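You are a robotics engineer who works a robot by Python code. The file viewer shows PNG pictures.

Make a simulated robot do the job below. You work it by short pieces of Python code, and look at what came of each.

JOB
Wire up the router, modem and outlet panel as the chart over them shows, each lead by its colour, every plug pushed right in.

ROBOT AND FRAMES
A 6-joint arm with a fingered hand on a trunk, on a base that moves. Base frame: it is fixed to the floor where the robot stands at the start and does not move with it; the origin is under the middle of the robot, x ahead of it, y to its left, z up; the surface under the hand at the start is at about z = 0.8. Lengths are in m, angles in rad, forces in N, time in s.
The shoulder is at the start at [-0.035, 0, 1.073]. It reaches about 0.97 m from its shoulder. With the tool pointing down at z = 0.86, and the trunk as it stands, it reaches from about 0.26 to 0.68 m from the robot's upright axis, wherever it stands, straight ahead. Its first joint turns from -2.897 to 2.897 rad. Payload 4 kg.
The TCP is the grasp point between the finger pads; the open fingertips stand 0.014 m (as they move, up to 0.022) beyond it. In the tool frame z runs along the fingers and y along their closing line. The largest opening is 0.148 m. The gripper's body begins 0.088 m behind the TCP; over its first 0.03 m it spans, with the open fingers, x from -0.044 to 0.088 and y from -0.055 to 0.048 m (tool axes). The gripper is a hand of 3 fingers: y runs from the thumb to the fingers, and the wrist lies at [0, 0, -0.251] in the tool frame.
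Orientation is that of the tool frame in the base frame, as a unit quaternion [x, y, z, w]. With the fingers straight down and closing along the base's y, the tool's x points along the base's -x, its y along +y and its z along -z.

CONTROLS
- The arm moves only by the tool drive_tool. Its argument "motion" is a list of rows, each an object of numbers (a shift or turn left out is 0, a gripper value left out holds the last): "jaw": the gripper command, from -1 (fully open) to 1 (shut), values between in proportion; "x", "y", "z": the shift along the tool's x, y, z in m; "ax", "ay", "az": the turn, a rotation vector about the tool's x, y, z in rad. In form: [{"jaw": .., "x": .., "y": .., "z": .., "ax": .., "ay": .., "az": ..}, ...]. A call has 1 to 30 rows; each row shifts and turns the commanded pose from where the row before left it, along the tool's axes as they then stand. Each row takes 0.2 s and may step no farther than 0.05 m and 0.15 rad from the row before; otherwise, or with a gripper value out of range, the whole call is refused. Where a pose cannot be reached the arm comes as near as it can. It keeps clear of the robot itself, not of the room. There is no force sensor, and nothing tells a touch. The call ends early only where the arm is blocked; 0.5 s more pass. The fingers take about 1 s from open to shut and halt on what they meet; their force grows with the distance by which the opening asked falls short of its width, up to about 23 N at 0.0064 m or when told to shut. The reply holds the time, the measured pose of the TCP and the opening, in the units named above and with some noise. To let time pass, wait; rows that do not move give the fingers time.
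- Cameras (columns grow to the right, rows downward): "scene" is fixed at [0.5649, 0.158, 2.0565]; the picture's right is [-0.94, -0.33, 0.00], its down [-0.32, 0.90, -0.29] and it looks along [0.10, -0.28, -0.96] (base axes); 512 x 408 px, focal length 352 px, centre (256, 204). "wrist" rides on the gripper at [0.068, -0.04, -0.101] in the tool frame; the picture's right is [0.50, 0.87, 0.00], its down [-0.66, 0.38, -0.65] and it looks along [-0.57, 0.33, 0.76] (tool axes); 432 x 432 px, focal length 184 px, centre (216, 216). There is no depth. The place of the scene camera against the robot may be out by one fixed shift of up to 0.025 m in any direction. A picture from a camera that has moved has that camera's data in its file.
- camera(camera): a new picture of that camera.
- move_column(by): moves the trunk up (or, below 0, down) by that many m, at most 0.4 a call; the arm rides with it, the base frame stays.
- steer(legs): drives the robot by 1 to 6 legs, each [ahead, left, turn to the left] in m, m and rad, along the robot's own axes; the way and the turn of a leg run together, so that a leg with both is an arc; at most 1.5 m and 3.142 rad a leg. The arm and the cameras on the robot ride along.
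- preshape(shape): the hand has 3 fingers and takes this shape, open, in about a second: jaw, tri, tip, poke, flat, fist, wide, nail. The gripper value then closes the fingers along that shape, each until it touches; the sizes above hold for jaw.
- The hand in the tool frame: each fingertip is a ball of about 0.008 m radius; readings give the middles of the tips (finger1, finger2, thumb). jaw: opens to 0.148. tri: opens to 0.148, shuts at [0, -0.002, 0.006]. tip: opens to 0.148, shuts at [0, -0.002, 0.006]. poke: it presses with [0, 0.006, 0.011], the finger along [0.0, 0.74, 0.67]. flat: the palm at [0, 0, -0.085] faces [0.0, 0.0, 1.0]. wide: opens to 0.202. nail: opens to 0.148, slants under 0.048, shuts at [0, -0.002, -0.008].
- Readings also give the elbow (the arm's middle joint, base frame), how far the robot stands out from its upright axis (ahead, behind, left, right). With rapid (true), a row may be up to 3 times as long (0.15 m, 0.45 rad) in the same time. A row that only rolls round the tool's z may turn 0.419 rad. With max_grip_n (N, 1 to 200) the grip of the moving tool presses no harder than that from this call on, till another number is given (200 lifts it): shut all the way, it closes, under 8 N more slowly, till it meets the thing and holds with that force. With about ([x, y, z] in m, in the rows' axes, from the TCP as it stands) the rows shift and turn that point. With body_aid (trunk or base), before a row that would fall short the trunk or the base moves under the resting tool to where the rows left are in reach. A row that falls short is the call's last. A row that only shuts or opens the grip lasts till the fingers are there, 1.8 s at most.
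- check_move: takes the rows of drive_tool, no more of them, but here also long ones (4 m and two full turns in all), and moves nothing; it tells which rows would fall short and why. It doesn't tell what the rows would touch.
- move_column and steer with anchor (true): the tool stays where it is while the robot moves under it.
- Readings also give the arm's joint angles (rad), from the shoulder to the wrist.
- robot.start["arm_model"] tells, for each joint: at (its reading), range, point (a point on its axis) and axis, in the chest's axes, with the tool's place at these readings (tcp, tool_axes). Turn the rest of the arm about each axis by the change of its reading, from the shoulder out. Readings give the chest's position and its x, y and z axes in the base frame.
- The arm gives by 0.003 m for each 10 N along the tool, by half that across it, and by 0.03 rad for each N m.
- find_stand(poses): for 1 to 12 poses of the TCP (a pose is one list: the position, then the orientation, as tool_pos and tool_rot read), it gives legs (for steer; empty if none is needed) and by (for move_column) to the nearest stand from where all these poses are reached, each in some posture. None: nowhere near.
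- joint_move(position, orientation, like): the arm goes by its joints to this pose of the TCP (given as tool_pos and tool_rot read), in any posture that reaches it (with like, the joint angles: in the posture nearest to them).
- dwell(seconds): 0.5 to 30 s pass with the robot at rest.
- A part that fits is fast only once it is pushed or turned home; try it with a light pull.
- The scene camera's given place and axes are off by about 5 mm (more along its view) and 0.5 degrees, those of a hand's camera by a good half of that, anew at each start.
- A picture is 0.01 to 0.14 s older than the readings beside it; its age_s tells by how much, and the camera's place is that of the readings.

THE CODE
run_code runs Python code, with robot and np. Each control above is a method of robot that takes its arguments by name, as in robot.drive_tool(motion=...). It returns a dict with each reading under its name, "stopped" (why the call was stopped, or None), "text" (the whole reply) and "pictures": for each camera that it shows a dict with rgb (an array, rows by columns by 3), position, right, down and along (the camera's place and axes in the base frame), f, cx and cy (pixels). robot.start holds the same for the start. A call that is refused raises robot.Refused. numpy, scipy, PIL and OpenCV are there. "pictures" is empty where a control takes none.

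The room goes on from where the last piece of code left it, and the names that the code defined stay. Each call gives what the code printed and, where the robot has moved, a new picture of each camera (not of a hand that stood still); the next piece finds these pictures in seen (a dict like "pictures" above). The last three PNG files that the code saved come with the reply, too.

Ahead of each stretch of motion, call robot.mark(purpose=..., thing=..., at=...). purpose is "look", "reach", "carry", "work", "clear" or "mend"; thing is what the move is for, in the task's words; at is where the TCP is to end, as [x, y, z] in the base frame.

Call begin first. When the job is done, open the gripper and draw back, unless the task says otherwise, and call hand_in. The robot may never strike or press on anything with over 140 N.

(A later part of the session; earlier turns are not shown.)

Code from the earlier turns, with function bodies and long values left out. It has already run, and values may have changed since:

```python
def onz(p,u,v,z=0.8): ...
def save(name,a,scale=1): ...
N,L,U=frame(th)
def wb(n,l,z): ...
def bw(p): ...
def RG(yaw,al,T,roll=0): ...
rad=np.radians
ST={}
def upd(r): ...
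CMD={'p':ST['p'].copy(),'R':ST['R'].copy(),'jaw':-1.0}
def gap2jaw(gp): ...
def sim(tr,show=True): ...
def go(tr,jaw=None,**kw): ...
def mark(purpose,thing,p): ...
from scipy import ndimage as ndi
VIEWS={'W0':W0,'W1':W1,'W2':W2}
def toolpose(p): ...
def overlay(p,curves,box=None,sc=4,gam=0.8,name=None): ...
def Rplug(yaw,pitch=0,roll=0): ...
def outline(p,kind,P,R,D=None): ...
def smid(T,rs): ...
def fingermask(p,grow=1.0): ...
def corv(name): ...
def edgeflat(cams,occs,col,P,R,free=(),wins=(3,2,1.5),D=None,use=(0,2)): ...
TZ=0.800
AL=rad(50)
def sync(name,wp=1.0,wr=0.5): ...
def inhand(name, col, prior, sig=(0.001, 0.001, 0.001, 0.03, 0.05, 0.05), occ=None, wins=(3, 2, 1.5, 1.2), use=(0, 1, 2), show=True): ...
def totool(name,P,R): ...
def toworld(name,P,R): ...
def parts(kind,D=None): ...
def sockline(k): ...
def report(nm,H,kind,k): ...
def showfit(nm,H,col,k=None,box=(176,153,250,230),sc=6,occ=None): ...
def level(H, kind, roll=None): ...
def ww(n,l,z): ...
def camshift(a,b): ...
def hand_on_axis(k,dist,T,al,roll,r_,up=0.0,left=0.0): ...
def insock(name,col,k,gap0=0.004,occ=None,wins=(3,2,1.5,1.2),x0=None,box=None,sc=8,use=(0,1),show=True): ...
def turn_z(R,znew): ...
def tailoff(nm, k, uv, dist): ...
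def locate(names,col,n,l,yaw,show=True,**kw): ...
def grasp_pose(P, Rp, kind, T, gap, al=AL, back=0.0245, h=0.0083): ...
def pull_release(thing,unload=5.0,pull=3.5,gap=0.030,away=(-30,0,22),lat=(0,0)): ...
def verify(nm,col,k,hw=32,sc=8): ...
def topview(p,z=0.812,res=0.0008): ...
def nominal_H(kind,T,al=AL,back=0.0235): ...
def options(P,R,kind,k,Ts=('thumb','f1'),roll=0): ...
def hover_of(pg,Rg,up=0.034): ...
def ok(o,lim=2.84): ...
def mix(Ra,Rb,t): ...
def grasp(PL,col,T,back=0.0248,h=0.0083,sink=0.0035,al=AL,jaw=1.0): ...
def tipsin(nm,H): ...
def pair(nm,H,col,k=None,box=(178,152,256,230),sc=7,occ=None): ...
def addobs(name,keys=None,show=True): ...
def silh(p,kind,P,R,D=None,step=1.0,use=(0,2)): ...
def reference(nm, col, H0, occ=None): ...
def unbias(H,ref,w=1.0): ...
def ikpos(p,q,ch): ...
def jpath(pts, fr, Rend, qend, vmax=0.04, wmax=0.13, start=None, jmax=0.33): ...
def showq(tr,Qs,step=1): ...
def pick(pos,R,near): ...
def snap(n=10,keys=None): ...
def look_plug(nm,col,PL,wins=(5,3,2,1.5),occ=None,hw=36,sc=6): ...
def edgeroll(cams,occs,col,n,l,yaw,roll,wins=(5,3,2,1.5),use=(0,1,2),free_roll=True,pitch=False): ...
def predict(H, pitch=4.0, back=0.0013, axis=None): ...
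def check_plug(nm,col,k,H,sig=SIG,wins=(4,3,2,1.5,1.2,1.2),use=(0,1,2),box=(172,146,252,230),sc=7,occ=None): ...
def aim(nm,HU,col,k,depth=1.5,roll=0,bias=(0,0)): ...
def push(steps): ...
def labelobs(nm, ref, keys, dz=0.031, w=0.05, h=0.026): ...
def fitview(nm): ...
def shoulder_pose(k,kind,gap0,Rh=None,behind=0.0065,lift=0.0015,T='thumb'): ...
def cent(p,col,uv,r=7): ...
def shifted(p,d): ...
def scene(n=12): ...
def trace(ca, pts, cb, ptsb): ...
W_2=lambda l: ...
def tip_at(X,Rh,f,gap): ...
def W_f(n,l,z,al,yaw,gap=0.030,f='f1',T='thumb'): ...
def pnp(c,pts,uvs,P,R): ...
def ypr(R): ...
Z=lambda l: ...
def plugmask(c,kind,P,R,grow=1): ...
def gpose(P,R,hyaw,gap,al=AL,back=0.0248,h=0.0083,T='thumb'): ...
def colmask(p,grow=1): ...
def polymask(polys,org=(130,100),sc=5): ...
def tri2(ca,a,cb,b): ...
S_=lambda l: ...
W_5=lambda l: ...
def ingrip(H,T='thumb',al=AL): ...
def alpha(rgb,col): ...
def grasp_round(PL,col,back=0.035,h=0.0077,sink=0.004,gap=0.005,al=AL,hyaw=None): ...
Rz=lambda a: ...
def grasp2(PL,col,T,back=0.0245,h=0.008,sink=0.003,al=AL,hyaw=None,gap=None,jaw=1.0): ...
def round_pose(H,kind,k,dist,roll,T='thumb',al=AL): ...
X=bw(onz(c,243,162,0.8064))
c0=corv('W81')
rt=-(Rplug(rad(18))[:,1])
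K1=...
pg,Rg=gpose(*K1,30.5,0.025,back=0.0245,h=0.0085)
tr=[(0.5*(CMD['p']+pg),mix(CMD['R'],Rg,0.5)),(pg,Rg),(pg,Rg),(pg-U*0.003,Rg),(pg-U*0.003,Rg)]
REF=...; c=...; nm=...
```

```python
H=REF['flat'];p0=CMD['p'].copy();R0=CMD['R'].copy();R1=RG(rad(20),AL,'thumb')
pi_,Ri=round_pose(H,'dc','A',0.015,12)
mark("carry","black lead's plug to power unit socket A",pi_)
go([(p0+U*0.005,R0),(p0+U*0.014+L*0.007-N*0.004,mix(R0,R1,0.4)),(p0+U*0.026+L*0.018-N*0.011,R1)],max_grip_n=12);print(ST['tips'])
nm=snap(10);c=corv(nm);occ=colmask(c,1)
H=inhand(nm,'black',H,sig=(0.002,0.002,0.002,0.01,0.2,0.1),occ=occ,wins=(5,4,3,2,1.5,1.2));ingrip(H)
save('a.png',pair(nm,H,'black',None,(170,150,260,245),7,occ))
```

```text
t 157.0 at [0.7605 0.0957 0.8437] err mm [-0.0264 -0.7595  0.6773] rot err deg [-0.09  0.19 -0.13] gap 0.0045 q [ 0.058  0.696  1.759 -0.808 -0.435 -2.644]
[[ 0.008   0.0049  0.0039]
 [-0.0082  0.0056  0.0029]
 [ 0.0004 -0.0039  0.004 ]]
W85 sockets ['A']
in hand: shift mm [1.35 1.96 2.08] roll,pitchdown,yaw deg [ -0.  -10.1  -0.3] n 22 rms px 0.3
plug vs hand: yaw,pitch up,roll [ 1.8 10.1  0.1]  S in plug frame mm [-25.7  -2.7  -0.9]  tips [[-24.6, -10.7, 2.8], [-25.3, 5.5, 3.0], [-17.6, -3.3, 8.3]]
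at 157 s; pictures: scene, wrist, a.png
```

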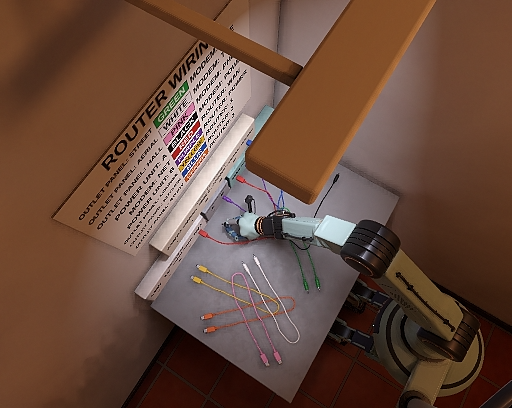

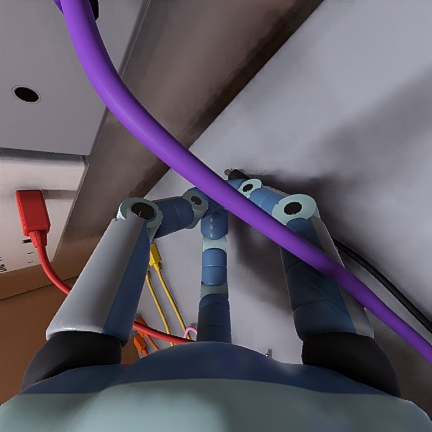

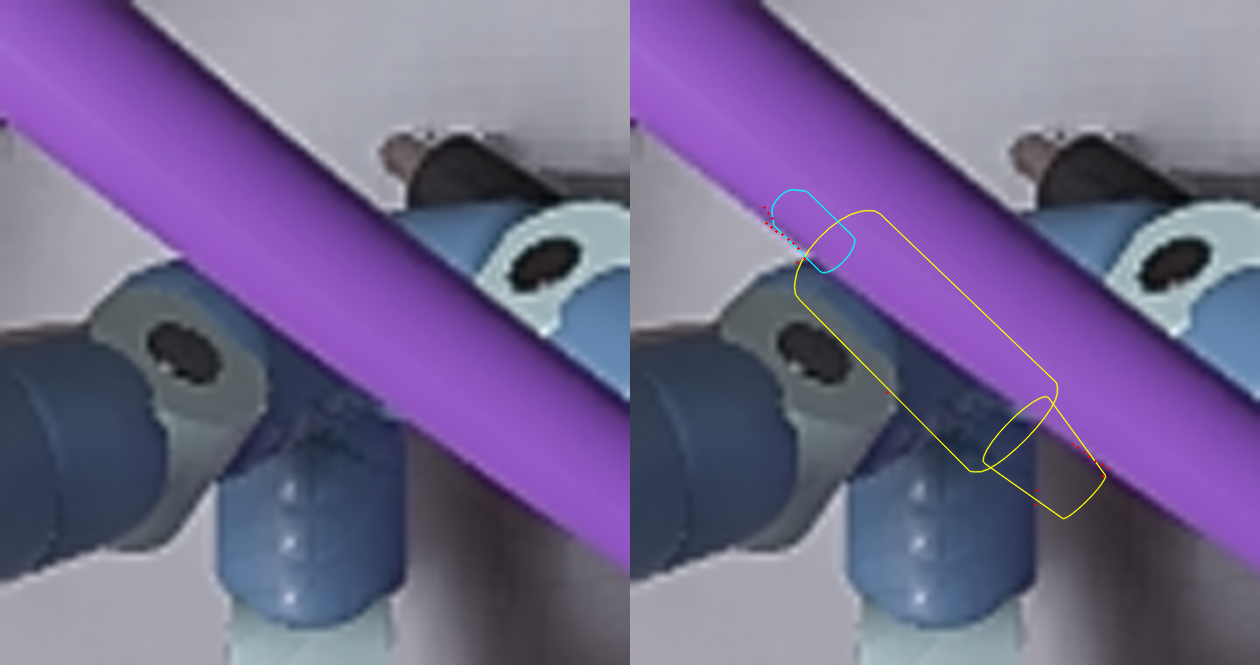

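```python
occ=colmask(c,1)|ndi.binary_dilation(alpha(c['rgb'],'purple')>0.3,iterations=1)|fingermask(c,0)
X=bw(onz(c,233,174,0.8064));print(X)
K1=edgeflat([c],[occ],'black',wb(X[0],X[1],0.8064),Rplug(rad(33)),use=(0,1,2),wins=(4,3,2,1.5))[:2]
K1=(K1[0],Rplug(rad(np.clip(ypr(K1[1])[0],28,36))))
sync(nm,1.0,0.5)
pg,Rg=gpose(*K1,30.5,0.028,back=0.0245,h=0.0088)
tr=[(CMD['p'],CMD['R']),(0.4*CMD['p']+0.6*pg+U*0.006,mix(CMD['R'],Rg,0.6)),(pg+U*0.007,Rg),(pg+U*0.001,Rg)]
if ok(sim(tr)):
    mark("mend","grip on the black lead's plug",pg)
    go(tr,jaw=gap2jaw(0.028),max_grip_n=200)
    nm=snap(10);print(nm)
    K1=look_plug(nm,'black',K1,wins=(6,4,3,2,1.5))
```

```text
[0.7871 0.0941 0.8064]
black front [0.7859 0.095  0.8064] yaw 32.8 table 0.8 {} rms px 0.12 [47]
sync mm [ 0.1363 -2.1117 -0.3524] deg [-0.09  0.28 -0.07]
[[ 0.06  0.7   1.76 -0.81 -0.44 -2.65  0.    0.76  0.09  0.84  0.58  0.03  1.  ]
 [ 0.11  0.74  1.7  -1.07 -0.5  -2.5   0.    0.76  0.09  0.84  0.59  0.    1.  ]
 [ 0.14  0.77  1.65 -1.22 -0.55 -2.43  0.    0.77  0.08  0.83  0.6  -0.01  0.99]
 [ 0.14  0.79  1.64 -1.2  -0.55 -2.44  0.    0.77  0.08  0.82  0.6  -0.01  0.98]]
t 158.6 at [0.769  0.0849 0.8209] err mm [ 1.4639  1.864  -0.9972] rot err deg [ 0.01 -0.01 -0.1 ] gap 0.0282 q [ 0.133  0.787  1.642 -1.19  -0.546 -2.454]
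W86 sockets []
W86
black front [0.7865 0.095  0.8064] yaw 33.2 table 0.8 {} rms px 0.18 [61]
at 159 s; pictures: scene, wrist, a.png
```

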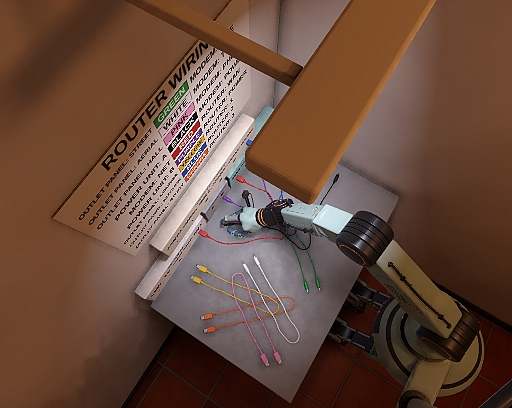

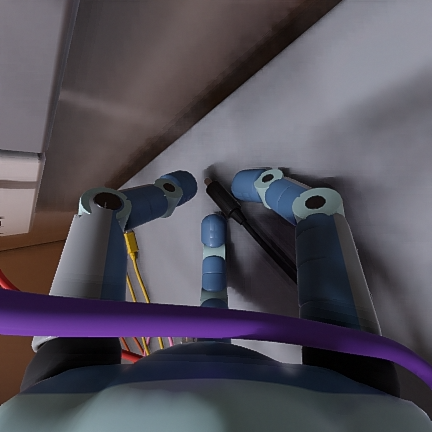

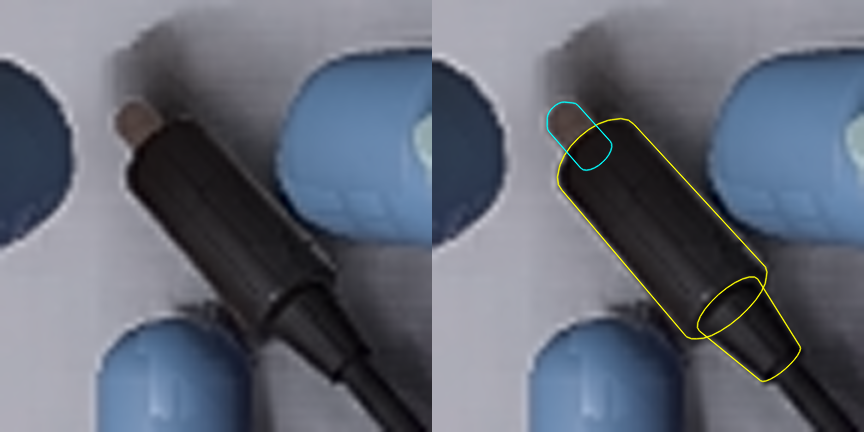

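```python
sync(nm,1.0,0.5)
pg,Rg=gpose(*K1,31.5,0.028,back=0.0245,h=0.0085);print('move mm',(pg-CMD['p'])@K1[1]*1000)
pg=CMD['p']+(pg-CMD['p'])*np.array([0.6,0.6,1])
tr=[(pg,Rg),(pg-U*0.0035,Rg),(pg-U*0.0045,Rg)]
mark("reach","black lead's plug",pg)
go(tr,jaw=[None,1.0,1.0]);print(ST['tips'])
def wait(s):
    r=robot.dwell(seconds=s);upd(r);print('gap',ST['gap'],(ST['tips']*1000).round(1).tolist(),bw(ST['p']))
wait(0.8);wait(0.8)
nm=snap(10);print(nm)
c=corv(nm);occ=colmask(c,1);pt,Rt=toolpose(c['raw']);print(bw(pt-CMD['p'])*1000)
Pf=edgeflat([c],[occ],'black',*K1,use=(0,1,2),wins=(5,4,3,2,1.5))[:2]
REF=reference(nm,'black',totool(nm,*Pf),occ);ingrip(REF['flat'])
save('a.png',pair(nm,REF['flat'],'black',None,(170,150,260,245),7,occ))
```

```text
sync mm [ 1.4395 -0.0723 -0.5951] deg [-0.04 -0.03 -0.09]
move mm [-0.6688  0.3459 -0.7049]
t 159.7 at [0.7676 0.0848 0.8168] err mm [-0.838   1.8867  0.7028] rot err deg [-0.07 -0.23 -0.17] gap 0.007 q [ 0.136  0.798  1.637 -1.206 -0.557 -2.456]
[[ 0.0135  0.0057  0.0057]
 [-0.0128  0.0055  0.0063]
 [ 0.0002 -0.0104  0.0072]]
gap 0.0044 [[12.7, 4.6, 4.7], [-10.1, 3.8, 5.0], [-0.2, -6.1, 5.4]] [0.7677 0.0853 0.8171]
gap 0.0039 [[11.0, 2.5, 4.5], [-8.8, 2.3, 5.3], [-0.2, -4.3, 3.7]] [0.7684 0.0862 0.8184]
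W87 sockets []
W87
[-1.2022  1.6186  2.3137]
black front [0.7859 0.0965 0.8064] yaw 33.4 table 0.8 {} rms px 0.21 [57]
black front [0.7859 0.0965 0.8064] yaw 33.5 table 0.8 {} rms px 0.2 [55]
in hand: shift mm [ 0.07  0.04 -0.07] roll,pitchdown,yaw deg [-0.2  0.1  0. ] n 55 rms px 0.2
plug vs hand: yaw,pitch up,roll [ 2.1 -0.1  0.1]  S in plug frame mm [-23.    0.3   2. ]  tips [[-20.7, -10.8, 7.3], [-19.2, 8.9, 6.9], [-16.5, 0.2, 13.0]]
at 162 s; pictures: scene, wrist, a.png
```

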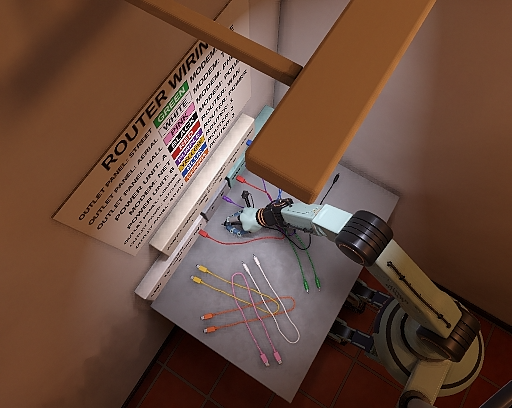

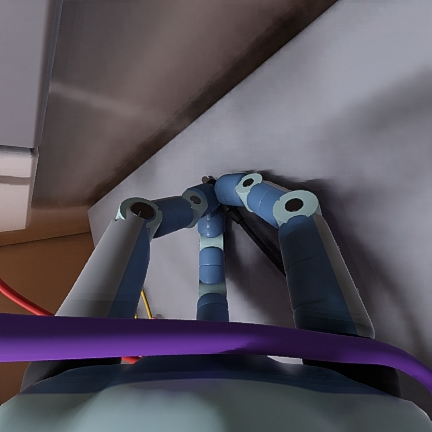

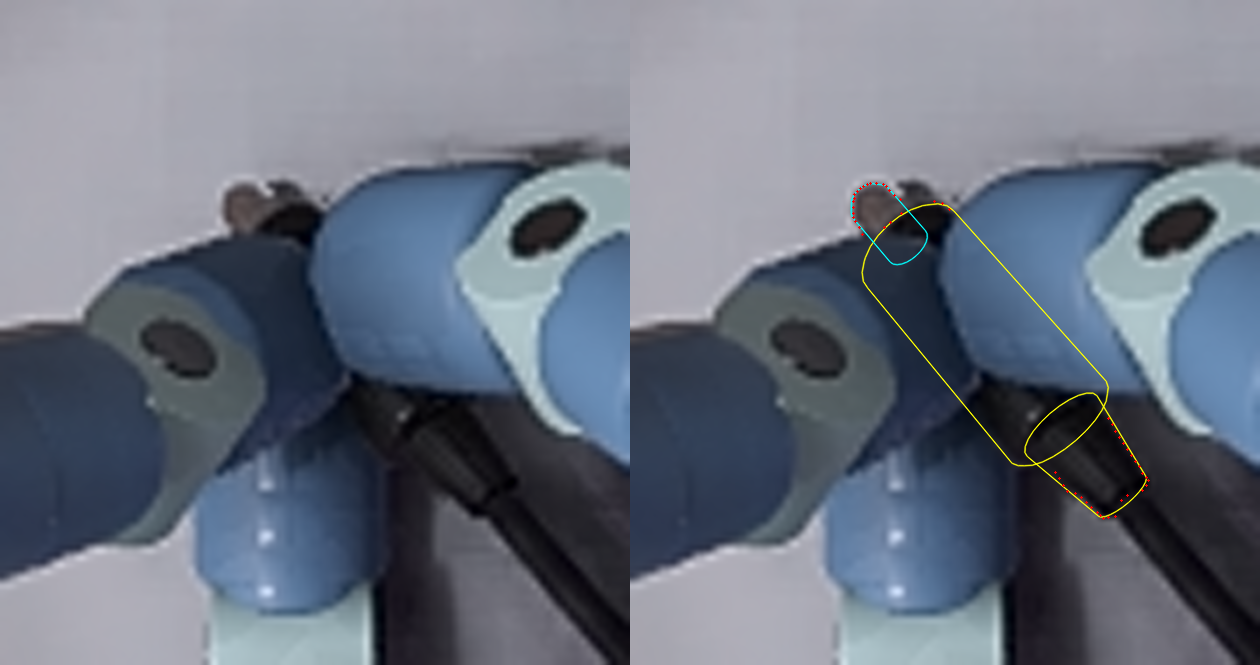

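```python
H=REF['flat'];p0=CMD['p'].copy();R0=CMD['R'].copy();R1=RG(rad(22),AL,'thumb')
mark("carry","black lead's plug to power unit socket A",pi_)
go([(p0+U*0.006,R0),(p0+U*0.016+L*0.004-N*0.002,mix(R0,R1,0.4)),(p0+U*0.027+L*0.010-N*0.006,R1)]);print(ST['tips'])
nm=snap(10);c=corv(nm);occ=colmask(c,1)|ndi.binary_dilation(alpha(c['rgb'],'purple')>0.3,iterations=1)
H=inhand(nm,'black',H,sig=(0.002,0.002,0.002,0.01,0.2,0.1),occ=occ,wins=(5,4,3,2,1.5,1.2));ingrip(H)
save('a.png',pair(nm,H,'black',None,(170,150,260,245),7,occ))
```

```text
t 162.8 at [0.7603 0.0943 0.8431] err mm [-2.1452  1.3953  0.0028] rot err deg [ 0.15 -0.23  0.15] gap 0.0019 q [ 0.072  0.702  1.751 -0.881 -0.463 -2.608]
[[ 0.0117 -0.0005  0.004 ]
 [-0.0081  0.0035  0.0052]
 [ 0.0003 -0.0014  0.0035]]
W88 sockets ['A']
in hand: shift mm [-0.66  0.46 -0.19] roll,pitchdown,yaw deg [-0.  -0.5  0.1] n 3 rms px 0.09
plug vs hand: yaw,pitch up,roll [2.2 0.4 0.1]  S in plug frame mm [-22.3  -0.2   2.2]  tips [[-18.4, -12.0, 10.1], [-19.4, 7.8, 6.2], [-17.8, -0.7, 11.1]]
at 163 s; pictures: scene, wrist, a.png
```

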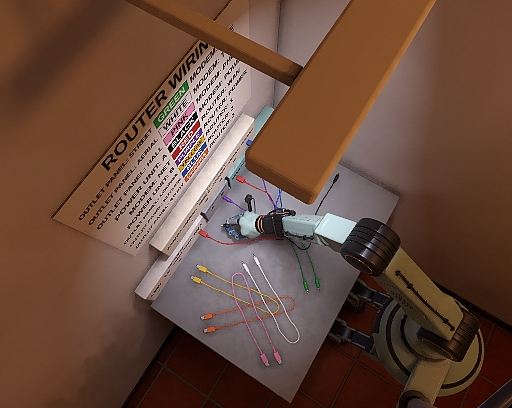

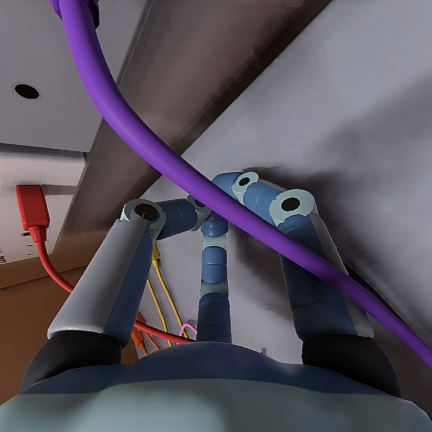

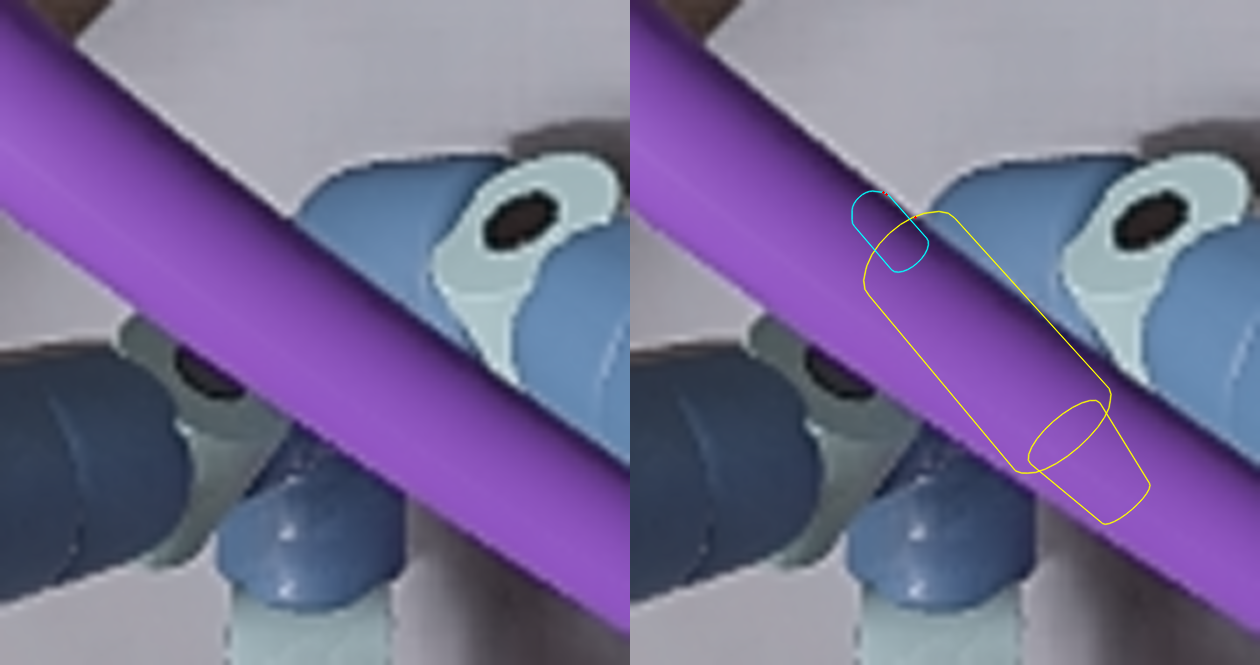

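```python
sc=scene(12)
save('b.png',overlay(sc,outline(sc,'dc',*Pf)[:1],(205,195,275,255),14))
save('a.png',overlay(c,outline(c,'dc',*Pf)[:2]+[(np.array([Pf[0]-Pf[1][:,0]*0.04,wb(0.7031,0.0368,0.8025),wb(0.6889,0.0313,0.8025),wb(0.6663,0.0243,0.8025)]),(0,255,0))],(180,140,432,380),4,gam=0.5))
```

```text
at 163 s; pictures: b.png, a.png
```

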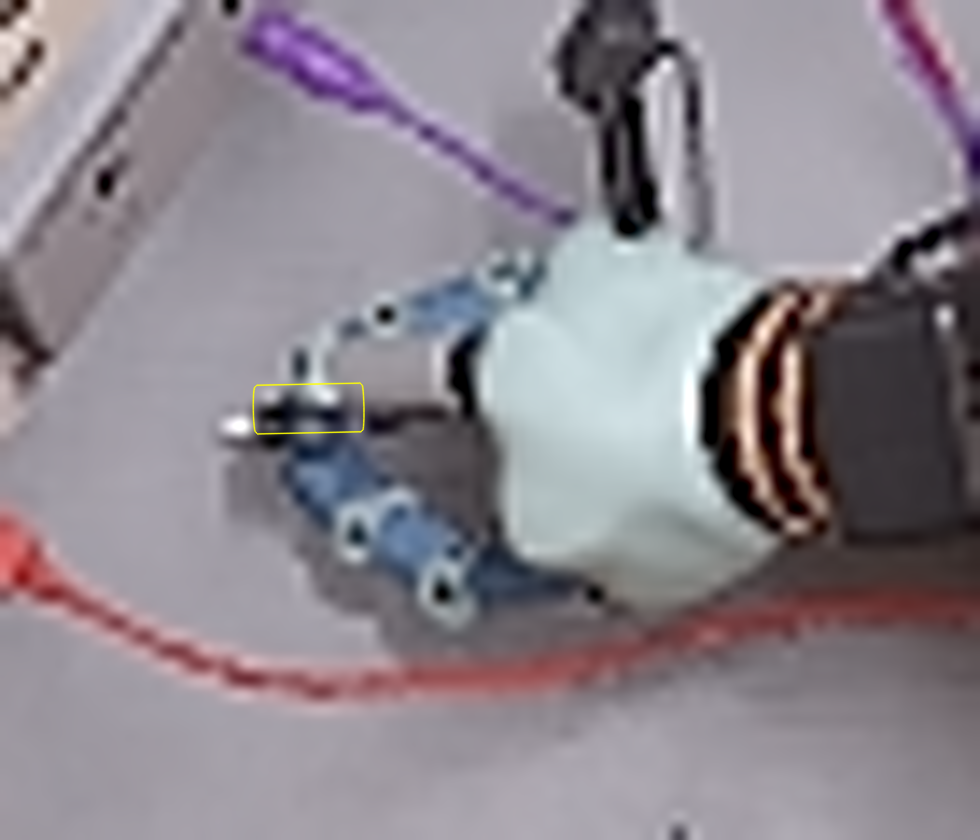

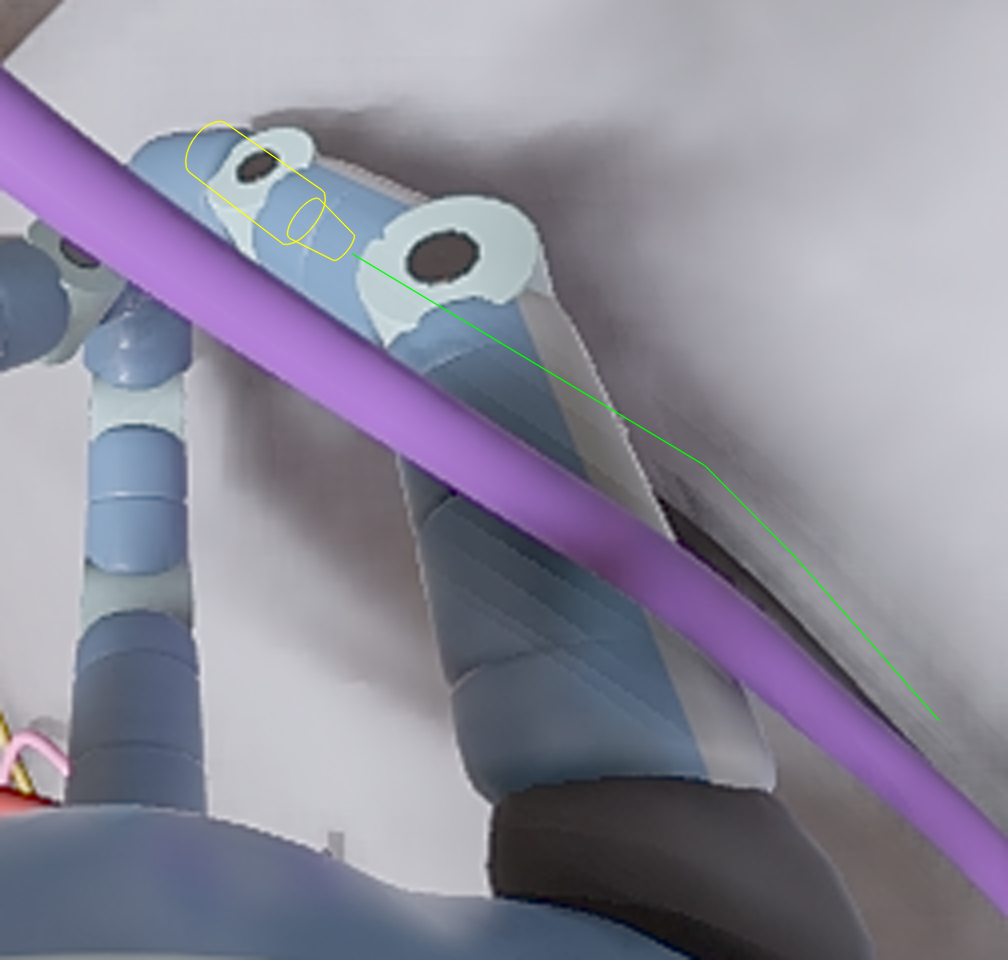

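```python
sync(nm,1.0,0.5)
K1=(Pf[0]+Pf[1][:,1]*0.002,Pf[1])
pg,Rg=gpose(*K1,30.5,0.028,back=0.0245,h=0.0090)
tr=[(CMD['p'],CMD['R']),(0.4*CMD['p']+0.6*pg+U*0.006,mix(CMD['R'],Rg,0.6)),(pg+U*0.006,Rg),(pg+U*0.001,Rg)]
if ok(sim(tr,False)):
    mark("mend","grip on the black lead's plug",pg)
    go(tr,jaw=gap2jaw(0.028))
    nm=snap(10);print(nm)
    K1=look_plug(nm,'black',K1,wins=(6,4,3,2,1.5))
    sync(nm,1.0,0.5)
    pg,Rg=gpose(*K1,31.5,0.028,back=0.0245,h=0.0086);print('move mm',(pg-CMD['p'])@K1[1]*1000)
```

```text
sync mm [-1.8793  0.3904 -0.6396] deg [ 0.09 -0.18  0.12]
t 164.7 at [0.7682 0.0865 0.8231] err mm [1.6391 0.468  1.0028] rot err deg [-0.14 -0.11  0.27] gap 0.0279 q [ 0.131  0.782  1.646 -1.197 -0.546 -2.45 ]
W89 sockets []
W89
black front [0.7843 0.0976 0.8064] yaw 32.1 table 0.8 {} rms px 0.19 [62]
sync mm [ 0.504  -0.7827  0.7146] deg [-0.15 -0.06  0.29]
move mm [-0.6876  1.2913 -2.1146]
at 165 s; pictures: scene, wrist, a.png
```

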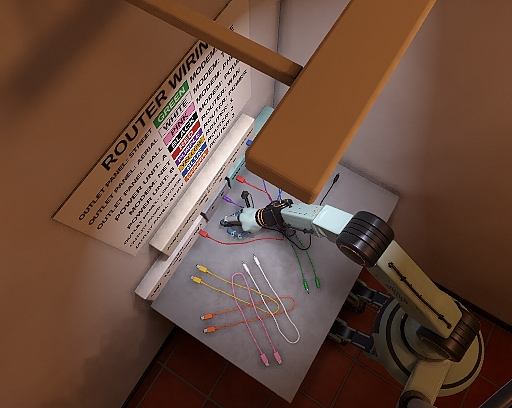

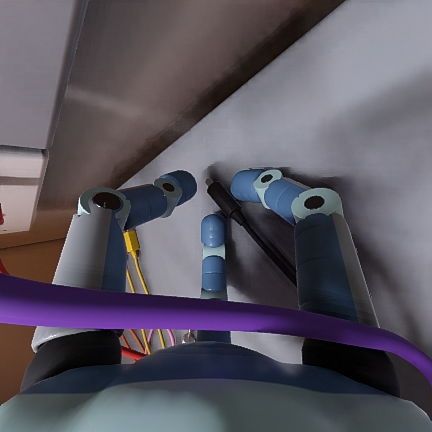

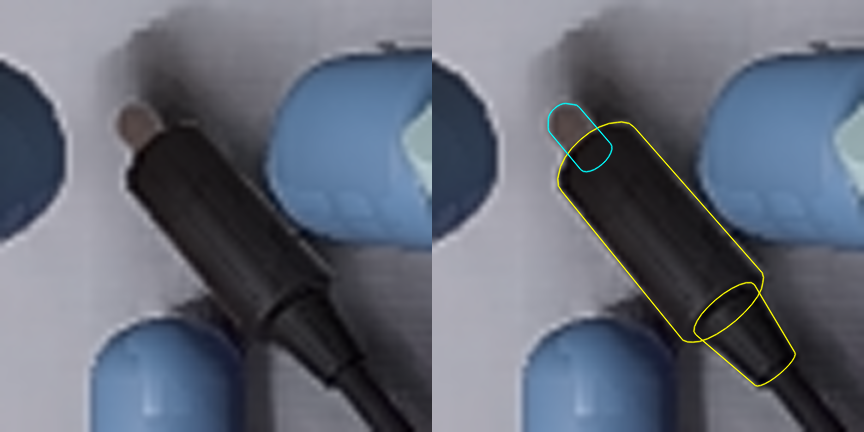

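```python
pg,Rg=gpose(*K1,31.5,0.020,back=0.0245,h=0.0084)
pg=CMD['p']+(pg-CMD['p'])*np.array([0.7,0.7,1])
mark("reach","black lead's plug",pg)
go([(0.5*(pg+CMD['p']),Rg),(pg,Rg)],jaw=gap2jaw(0.020))
nm=snap(10);c=corv(nm);pt,Rt=toolpose(c['raw']);S=pt+Rt@smid('thumb',0.01785);print('S height',S[2]-TZ,ST['tips'])
dz=np.clip(TZ+0.0083-S[2],-0.0015,0.0005)
p0=CMD['p']+U*dz
go([(p0,Rg),(p0-U*0.0006,Rg),(p0-U*0.0006,Rg)],jaw=[None,gap2jaw(0.007),gap2jaw(0.007)]);print(ST['tips'])
wait(0.8)
nm=snap(10);print(nm)
c=corv(nm);occ=colmask(c,1);pt,Rt=toolpose(c['raw']);print(bw(pt-CMD['p'])*1000)
Pf=edgeflat([c],[occ],'black',*K1,use=(0,1,2),wins=(5,4,3,2,1.5))[:2]
REF=reference(nm,'black',totool(nm,*Pf),occ);ingrip(REF['flat'])
save('a.png',pair(nm,REF['flat'],'black',None,(170,150,260,245),7,occ))
```

```text
t 165.5 at [0.7661 0.089  0.819 ] err mm [0.6813 3.7035 0.0349] rot err deg [ 0.25  0.13 -0.34] gap 0.0192 q [ 0.133  0.791  1.642 -1.211 -0.559 -2.44 ]
W90 sockets []
S height 0.007446500776744136 [[ 0.0122  0.006   0.0042]
 [-0.0119  0.0064  0.0045]
 [ 0.0002 -0.0132  0.0039]]
t 167.4 at [0.7661 0.0891 0.8191] err mm [0.7564 3.8233 0.2349] rot err deg [ 0.19  0.1  -0.19] gap 0.008 q [ 0.133  0.791  1.642 -1.211 -0.559 -2.44 ]
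[[ 0.0105  0.0015  0.0036]
 [-0.0101  0.0021  0.0051]
 [ 0.0001 -0.005   0.0015]]
gap 0.0056 [[10.7, 5.8, 6.3], [-9.0, 4.2, 6.0], [-0.2, -10.8, 6.5]] [0.7665 0.0873 0.8217]
W91 sockets []
W91
[1.4245 2.606  2.5069]
black front [0.7826 0.0984 0.8064] yaw 32.6 table 0.8 {} rms px 0.33 [31]
black front [0.7827 0.0988 0.8064] yaw 32.9 table 0.8 {} rms px 0.23 [26]
in hand: shift mm [-0.19 -0.03  0.06] roll,pitchdown,yaw deg [ 0.2 -0.4 -0.2] n 25 rms px 0.25
plug vs hand: yaw,pitch up,roll [ 1.7 -0.3 -0.3]  S in plug frame mm [-20.1  -0.4   5. ]  tips [[-18.4, -11.2, 6.5], [-17.1, 8.5, 8.0], [-7.4, -0.7, 19.2]]
at 168 s; pictures: scene, wrist, a.png
```

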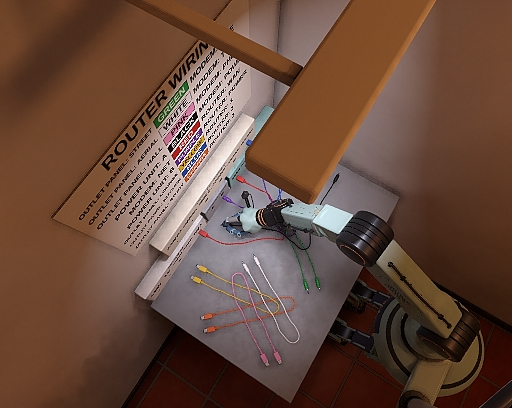

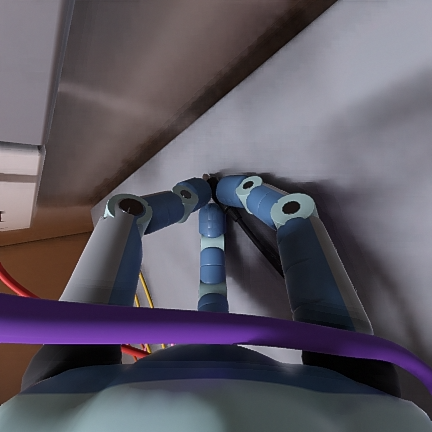

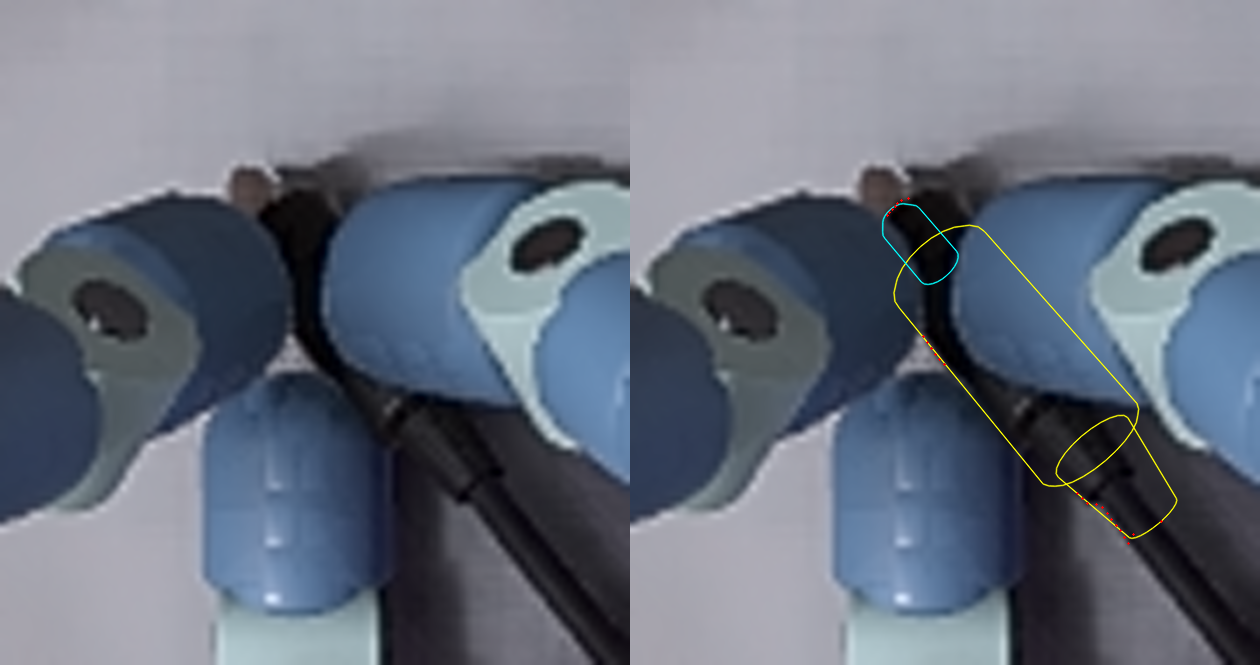

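```python
Pf=edgeflat([c],[occ],'black',K1[0]+K1[1][:,0]*0.003,K1[1],use=(0,1,2),wins=(4,3,2,1.5))[:2]
Hf=totool(nm,*Pf);ingrip(Hf)
Hb=inhand(nm,'black',Hf,sig=(0.003,0.003,0.003,0.01,0.2,0.1),occ=occ,wins=(2,1.5,1.2));ingrip(Hb);print(bw(toworld(nm,*Hb)[0]))
save('a.png',np.hstack([showfit(nm,Hf,'black',None,(170,150,260,245),7,occ),showfit(nm,Hb,'black',None,(170,150,260,245),7,occ)]))
save('b.png',np.hstack([overlay(VIEWS[k],[],(170,150,270,245),4,gam=0.6) for k in ('W89','W90','W91')]))
for k in ('W87','W88','W89','W90','W91'):
    pt,Rt=toolpose(corv(k)['raw']);print(k,bw(pt),bw(VIEWS[k]['cmd'][0]),bw(VIEWS[k]['meas'][0]))
print(ST['r']['text'])
```

```text
black front [0.7878 0.1016 0.8064] yaw 30.2 table 0.8 {} rms px 0.22 [52]
plug vs hand: yaw,pitch up,roll [-1.  -0.2 -0.3]  S in plug frame mm [-25.9  -1.3   5. ]  tips [[-23.7, -12.0, 6.5], [-23.3, 7.7, 8.0], [-13.2, -0.9, 19.2]]
in hand: shift mm [ 0.4   0.54 -0.85] roll,pitchdown,yaw deg [-0.  -0.8 -0.5] n 54 rms px 0.21
plug vs hand: yaw,pitch up,roll [-1.6  0.5 -0.4]  S in plug frame mm [-26.2  -1.9   5.9]  tips [[-23.9, -12.5, 7.4], [-23.7, 7.2, 8.9], [-13.3, -1.4, 19.9]]
[0.788  0.1021 0.8058]
W87 [0.7673 0.0845 0.8184] [0.7685 0.0829 0.8161] [0.7684 0.0862 0.8184]
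W88 [0.7606 0.0933 0.8425] [0.7625 0.0929 0.8431] [0.7603 0.0943 0.8431]
W89 [0.767  0.0852 0.8228] [0.7665 0.086  0.8221] [0.7682 0.0865 0.8231]
W90 [0.7646 0.0867 0.818 ] [0.7654 0.0853 0.819 ] [0.7661 0.089  0.819 ]
W91 [0.7668 0.0879 0.8214] [0.7654 0.0853 0.8189] [0.7665 0.0873 0.8217]
time: 168.2
tool_pos: [0.7667, -0.086, 0.8217]
tool_rot: [0.734, -0.53, 0.246, -0.346]
finger_gap: 0.0056
shape: jaw
fingertips: [[0.0107, 0.0058, 0.0063], [-0.009, 0.0042, 0.006], [-0.0002, -0.0108, 0.0065]]
joint angles: [0.134, 0.789, 0.0, 1.642, -1.211, -0.559, -2.44]
elbow: [0.3874, -0.0685, 1.2587]
trunk travel left (down, up): [-0.225, 0.092]
robot x, y, heading: [0.1123, 0.0327, -0.221]
stands out: [0.686, 0.303, 0.361, 0.26]
chest position: [0.05, 0.0487, 1.0786]
chest axes: [[0.9615, -0.2175, -0.1682], [0.2206, 0.9754, 0.0], [0.1641, -0.0371, 0.9857]]
at 168 s; pictures: a.png, b.png
```

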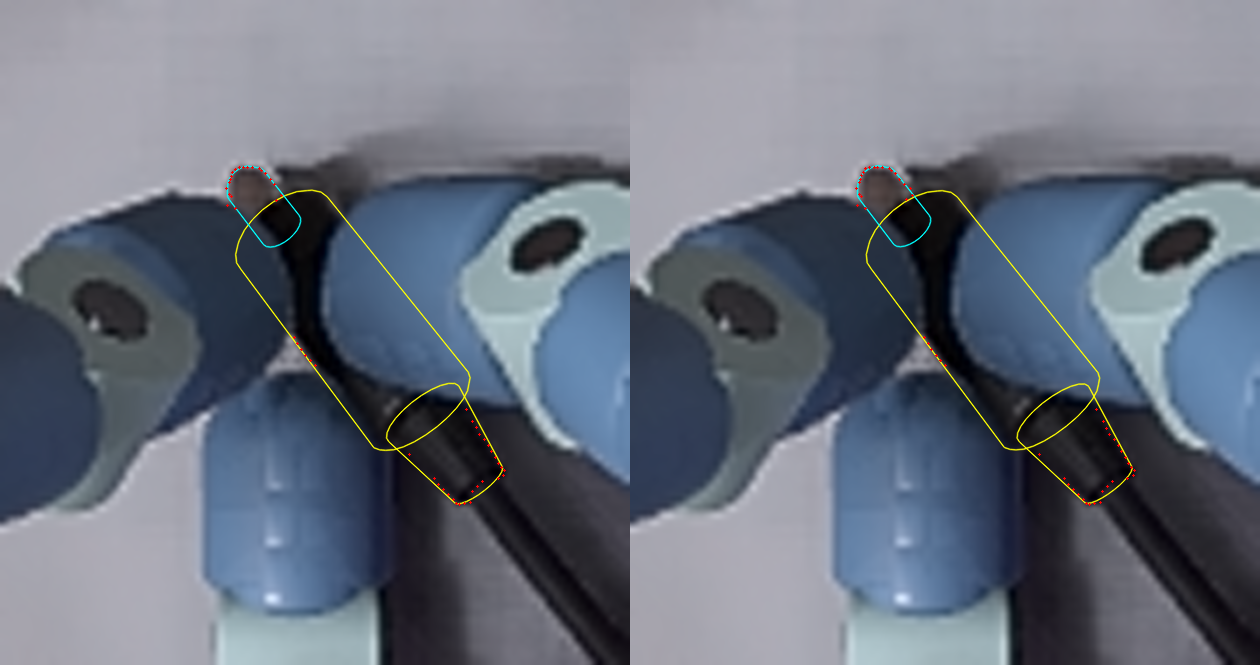

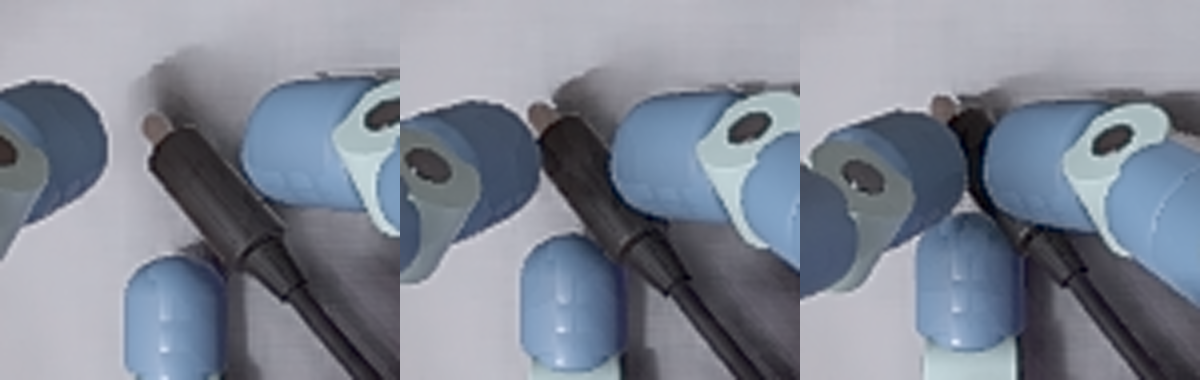

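```python
K1=Pf
pg,Rg=gpose(*K1,30.5,0.026,back=0.0245,h=0.0095)
mark("mend","grip on the black lead's plug",pg)
go([(0.5*(pg+CMD['p'])+U*0.001,Rg),(pg,Rg)],jaw=gap2jaw(0.026))
nm=snap(10);print(nm)
K1=look_plug(nm,'black',K1,wins=(6,4,3,2,1.5))
c=corv(nm);pt,Rt=toolpose(c['raw']);S=pt+Rt@smid('thumb',0.02085);print('S in plug frame',(S-K1[0])@K1[1]*1000,'height',S[2]-TZ)
```

```text
t 169.2 at [0.7689 0.0933 0.8221] err mm [0.2929 2.8462 0.8858] rot err deg [ 0.31  0.03 -0.15] gap 0.0314 q [ 0.12   0.785  1.646 -1.18  -0.545 -2.452]
W92 sockets []
W92
black front [0.7877 0.1005 0.8064] yaw 30.3 table 0.8 {} rms px 0.16 [75]
S in plug frame [-22.8909   2.1761   4.1024] height 0.010452406115918467
at 169 s; pictures: scene, wrist, a.png
```

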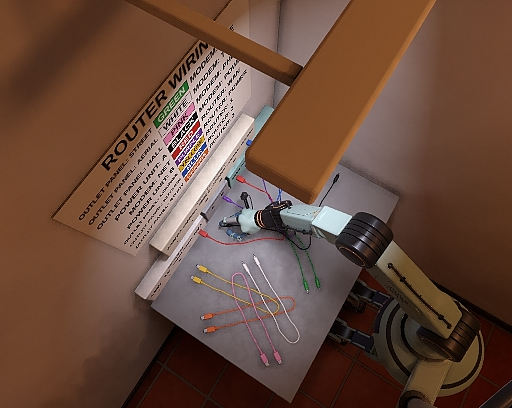

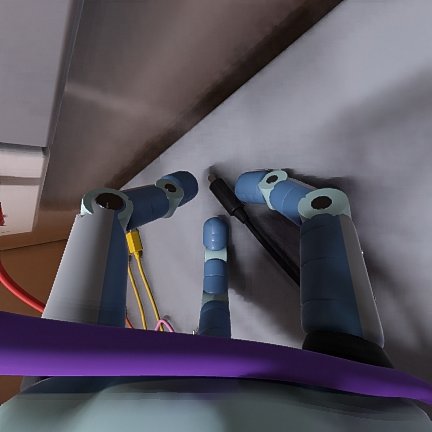

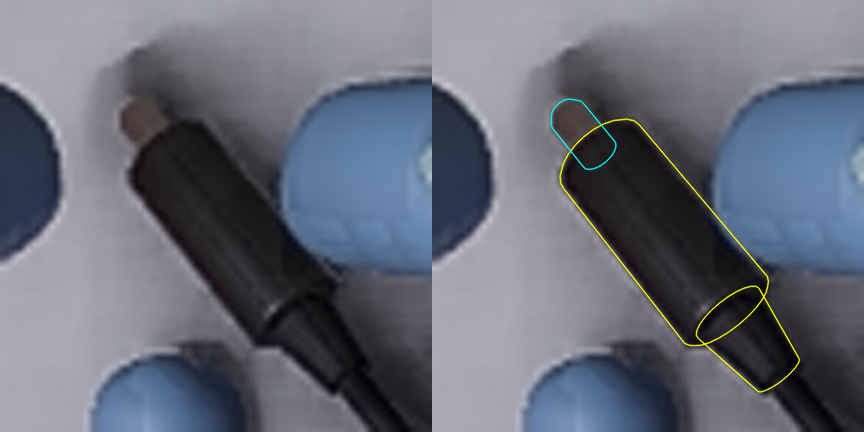

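```python
print(ST['tips'])
sync(nm,1.0,0.5)
pg,Rg=gpose(*K1,30.5,0.020,back=0.0245,h=0.0092)
pg=CMD['p']+(pg-CMD['p'])*np.array([0.6,0.6,1])
mark("reach","black lead's plug",pg)
go([(CMD['p'],Rg),(pg,Rg),(pg,Rg),(pg,Rg)],jaw=[gap2jaw(0.020),None,None,gap2jaw(0.012)]);print(ST['tips'])
nm=snap(10);print(nm)
c=corv(nm);occ=colmask(c,1);pt,Rt=toolpose(c['raw']);print(bw(pt-CMD['p'])*1000)
Pf=edgeflat([c],[occ],'black',*K1,use=(0,1,2),wins=(5,4,3,2,1.5))[:2]
REF=reference(nm,'black',totool(nm,*Pf),occ);ingrip(REF['flat'])
save('a.png',pair(nm,REF['flat'],'black',None,(170,150,260,245),7,occ))
```

```text
[[ 0.0196  0.0135  0.0058]
 [-0.021   0.0125  0.005 ]
 [ 0.0001 -0.0209  0.0053]]
sync mm [0.1718 1.455  0.9628] deg [ 0.33 -0.04 -0.07]
t 171.0 at [0.7686 0.0917 0.8199] err mm [0.5301 1.6604 0.1349] rot err deg [ 0.31  0.03 -0.15] gap 0.0137 q [ 0.122  0.791  1.642 -1.176 -0.546 -2.457]
[[ 0.011   0.0031  0.0024]
 [-0.0098  0.0017  0.0022]
 [ 0.0004 -0.0047  0.0012]]
W93 sockets []
W93
[ 0.2333  0.1347 -0.6963]
black front [0.7892 0.1046 0.8064] yaw 30.2 table 0.8 {} rms px 0.17 [53]
black front [0.7892 0.1046 0.8064] yaw 30.2 table 0.8 {} rms px 0.16 [54]
in hand: shift mm [-0.16  0.07 -0.14] roll,pitchdown,yaw deg [ 0.1 -1.3 -0.8] n 53 rms px 0.14
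plug vs hand: yaw,pitch up,roll [-0.3 -0.2 -0.3]  S in plug frame mm [-26.1  -1.9   2.7]  tips [[-25.4, -12.9, 8.7], [-24.7, 7.9, 10.1], [-21.4, -2.4, 15.6]]
at 171 s; pictures: scene, wrist, a.png
```

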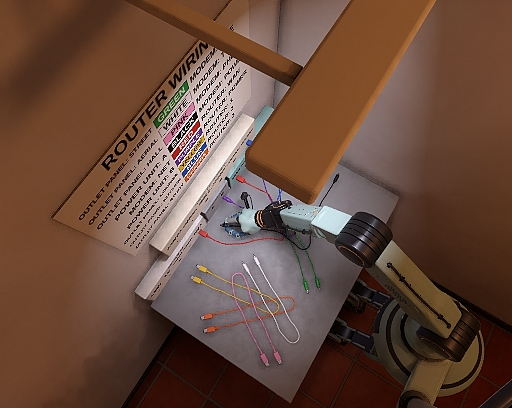

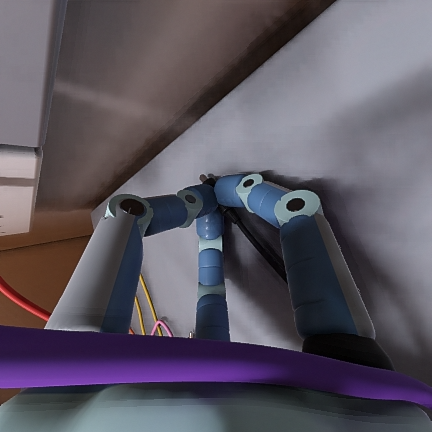

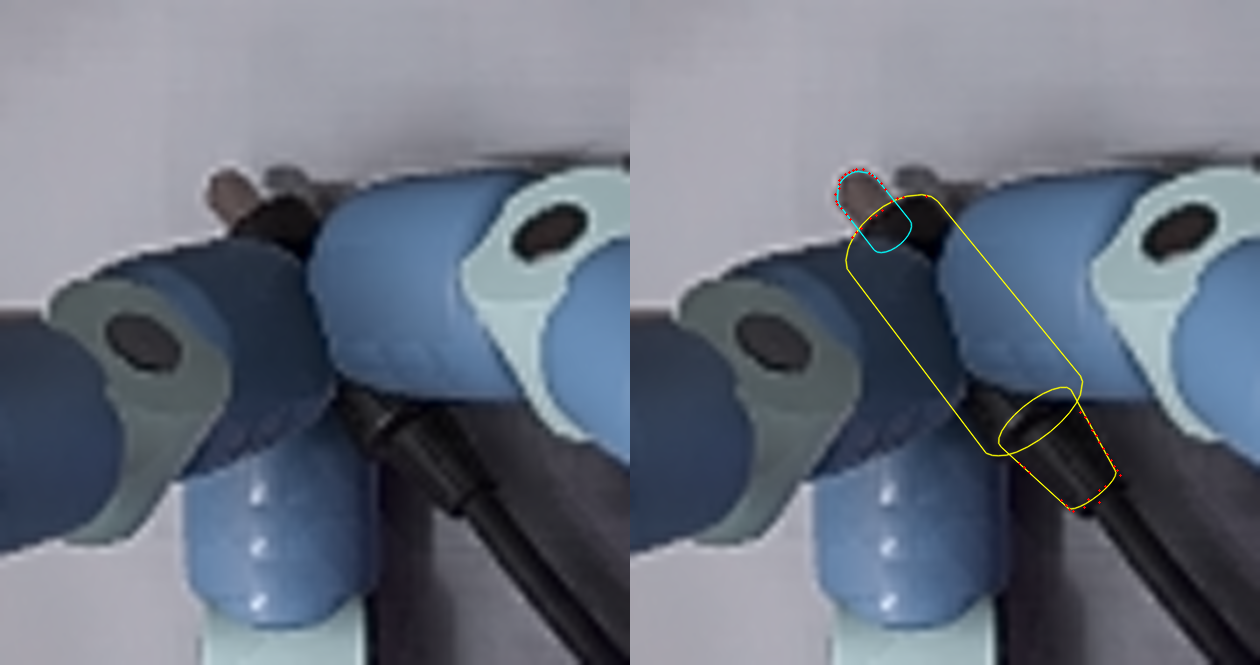

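```python
H=REF['flat'];p0=CMD['p'].copy();R0=CMD['R'].copy()
mark("carry","black lead's plug to power unit socket A",pi_)
go([(p0+U*0.005,R0),(p0+U*0.013,R0)]);print(ST['tips'])
nm=snap(10);c=corv(nm);occ=colmask(c,1)|ndi.binary_dilation(alpha(c['rgb'],'purple')>0.3,iterations=1)
H=inhand(nm,'black',H,sig=(0.002,0.002,0.002,0.01,0.2,0.1),occ=occ,wins=(5,4,3,2,1.5,1.2));ingrip(H)
save('a.png',pair(nm,H,'black',None,(170,150,260,245),7,occ))
```

```text
t 172.1 at [0.768  0.0922 0.831 ] err mm [-0.0912  2.1336 -1.7651] rot err deg [-0.22 -0.02 -0.2 ] gap 0.0119 q [ 0.12   0.761  1.655 -1.203 -0.531 -2.429]
[[ 0.0126  0.0076  0.0063]
 [-0.0119  0.008   0.0058]
 [-0.0001 -0.0143  0.0062]]
W94 sockets []
in hand: shift mm [0.01 0.4  0.08] roll,pitchdown,yaw deg [-0.  -8.3  4.3] n 29 rms px 0.25
plug vs hand: yaw,pitch up,roll [ 4.1  8.1 -0.6]  S in plug frame mm [-25.8  -1.9   3.5]  tips [[-25.9, -14.5, 3.5], [-24.8, 10.0, 3.6], [-8.8, -3.0, 18.2]]
at 172 s; pictures: scene, wrist, a.png
```

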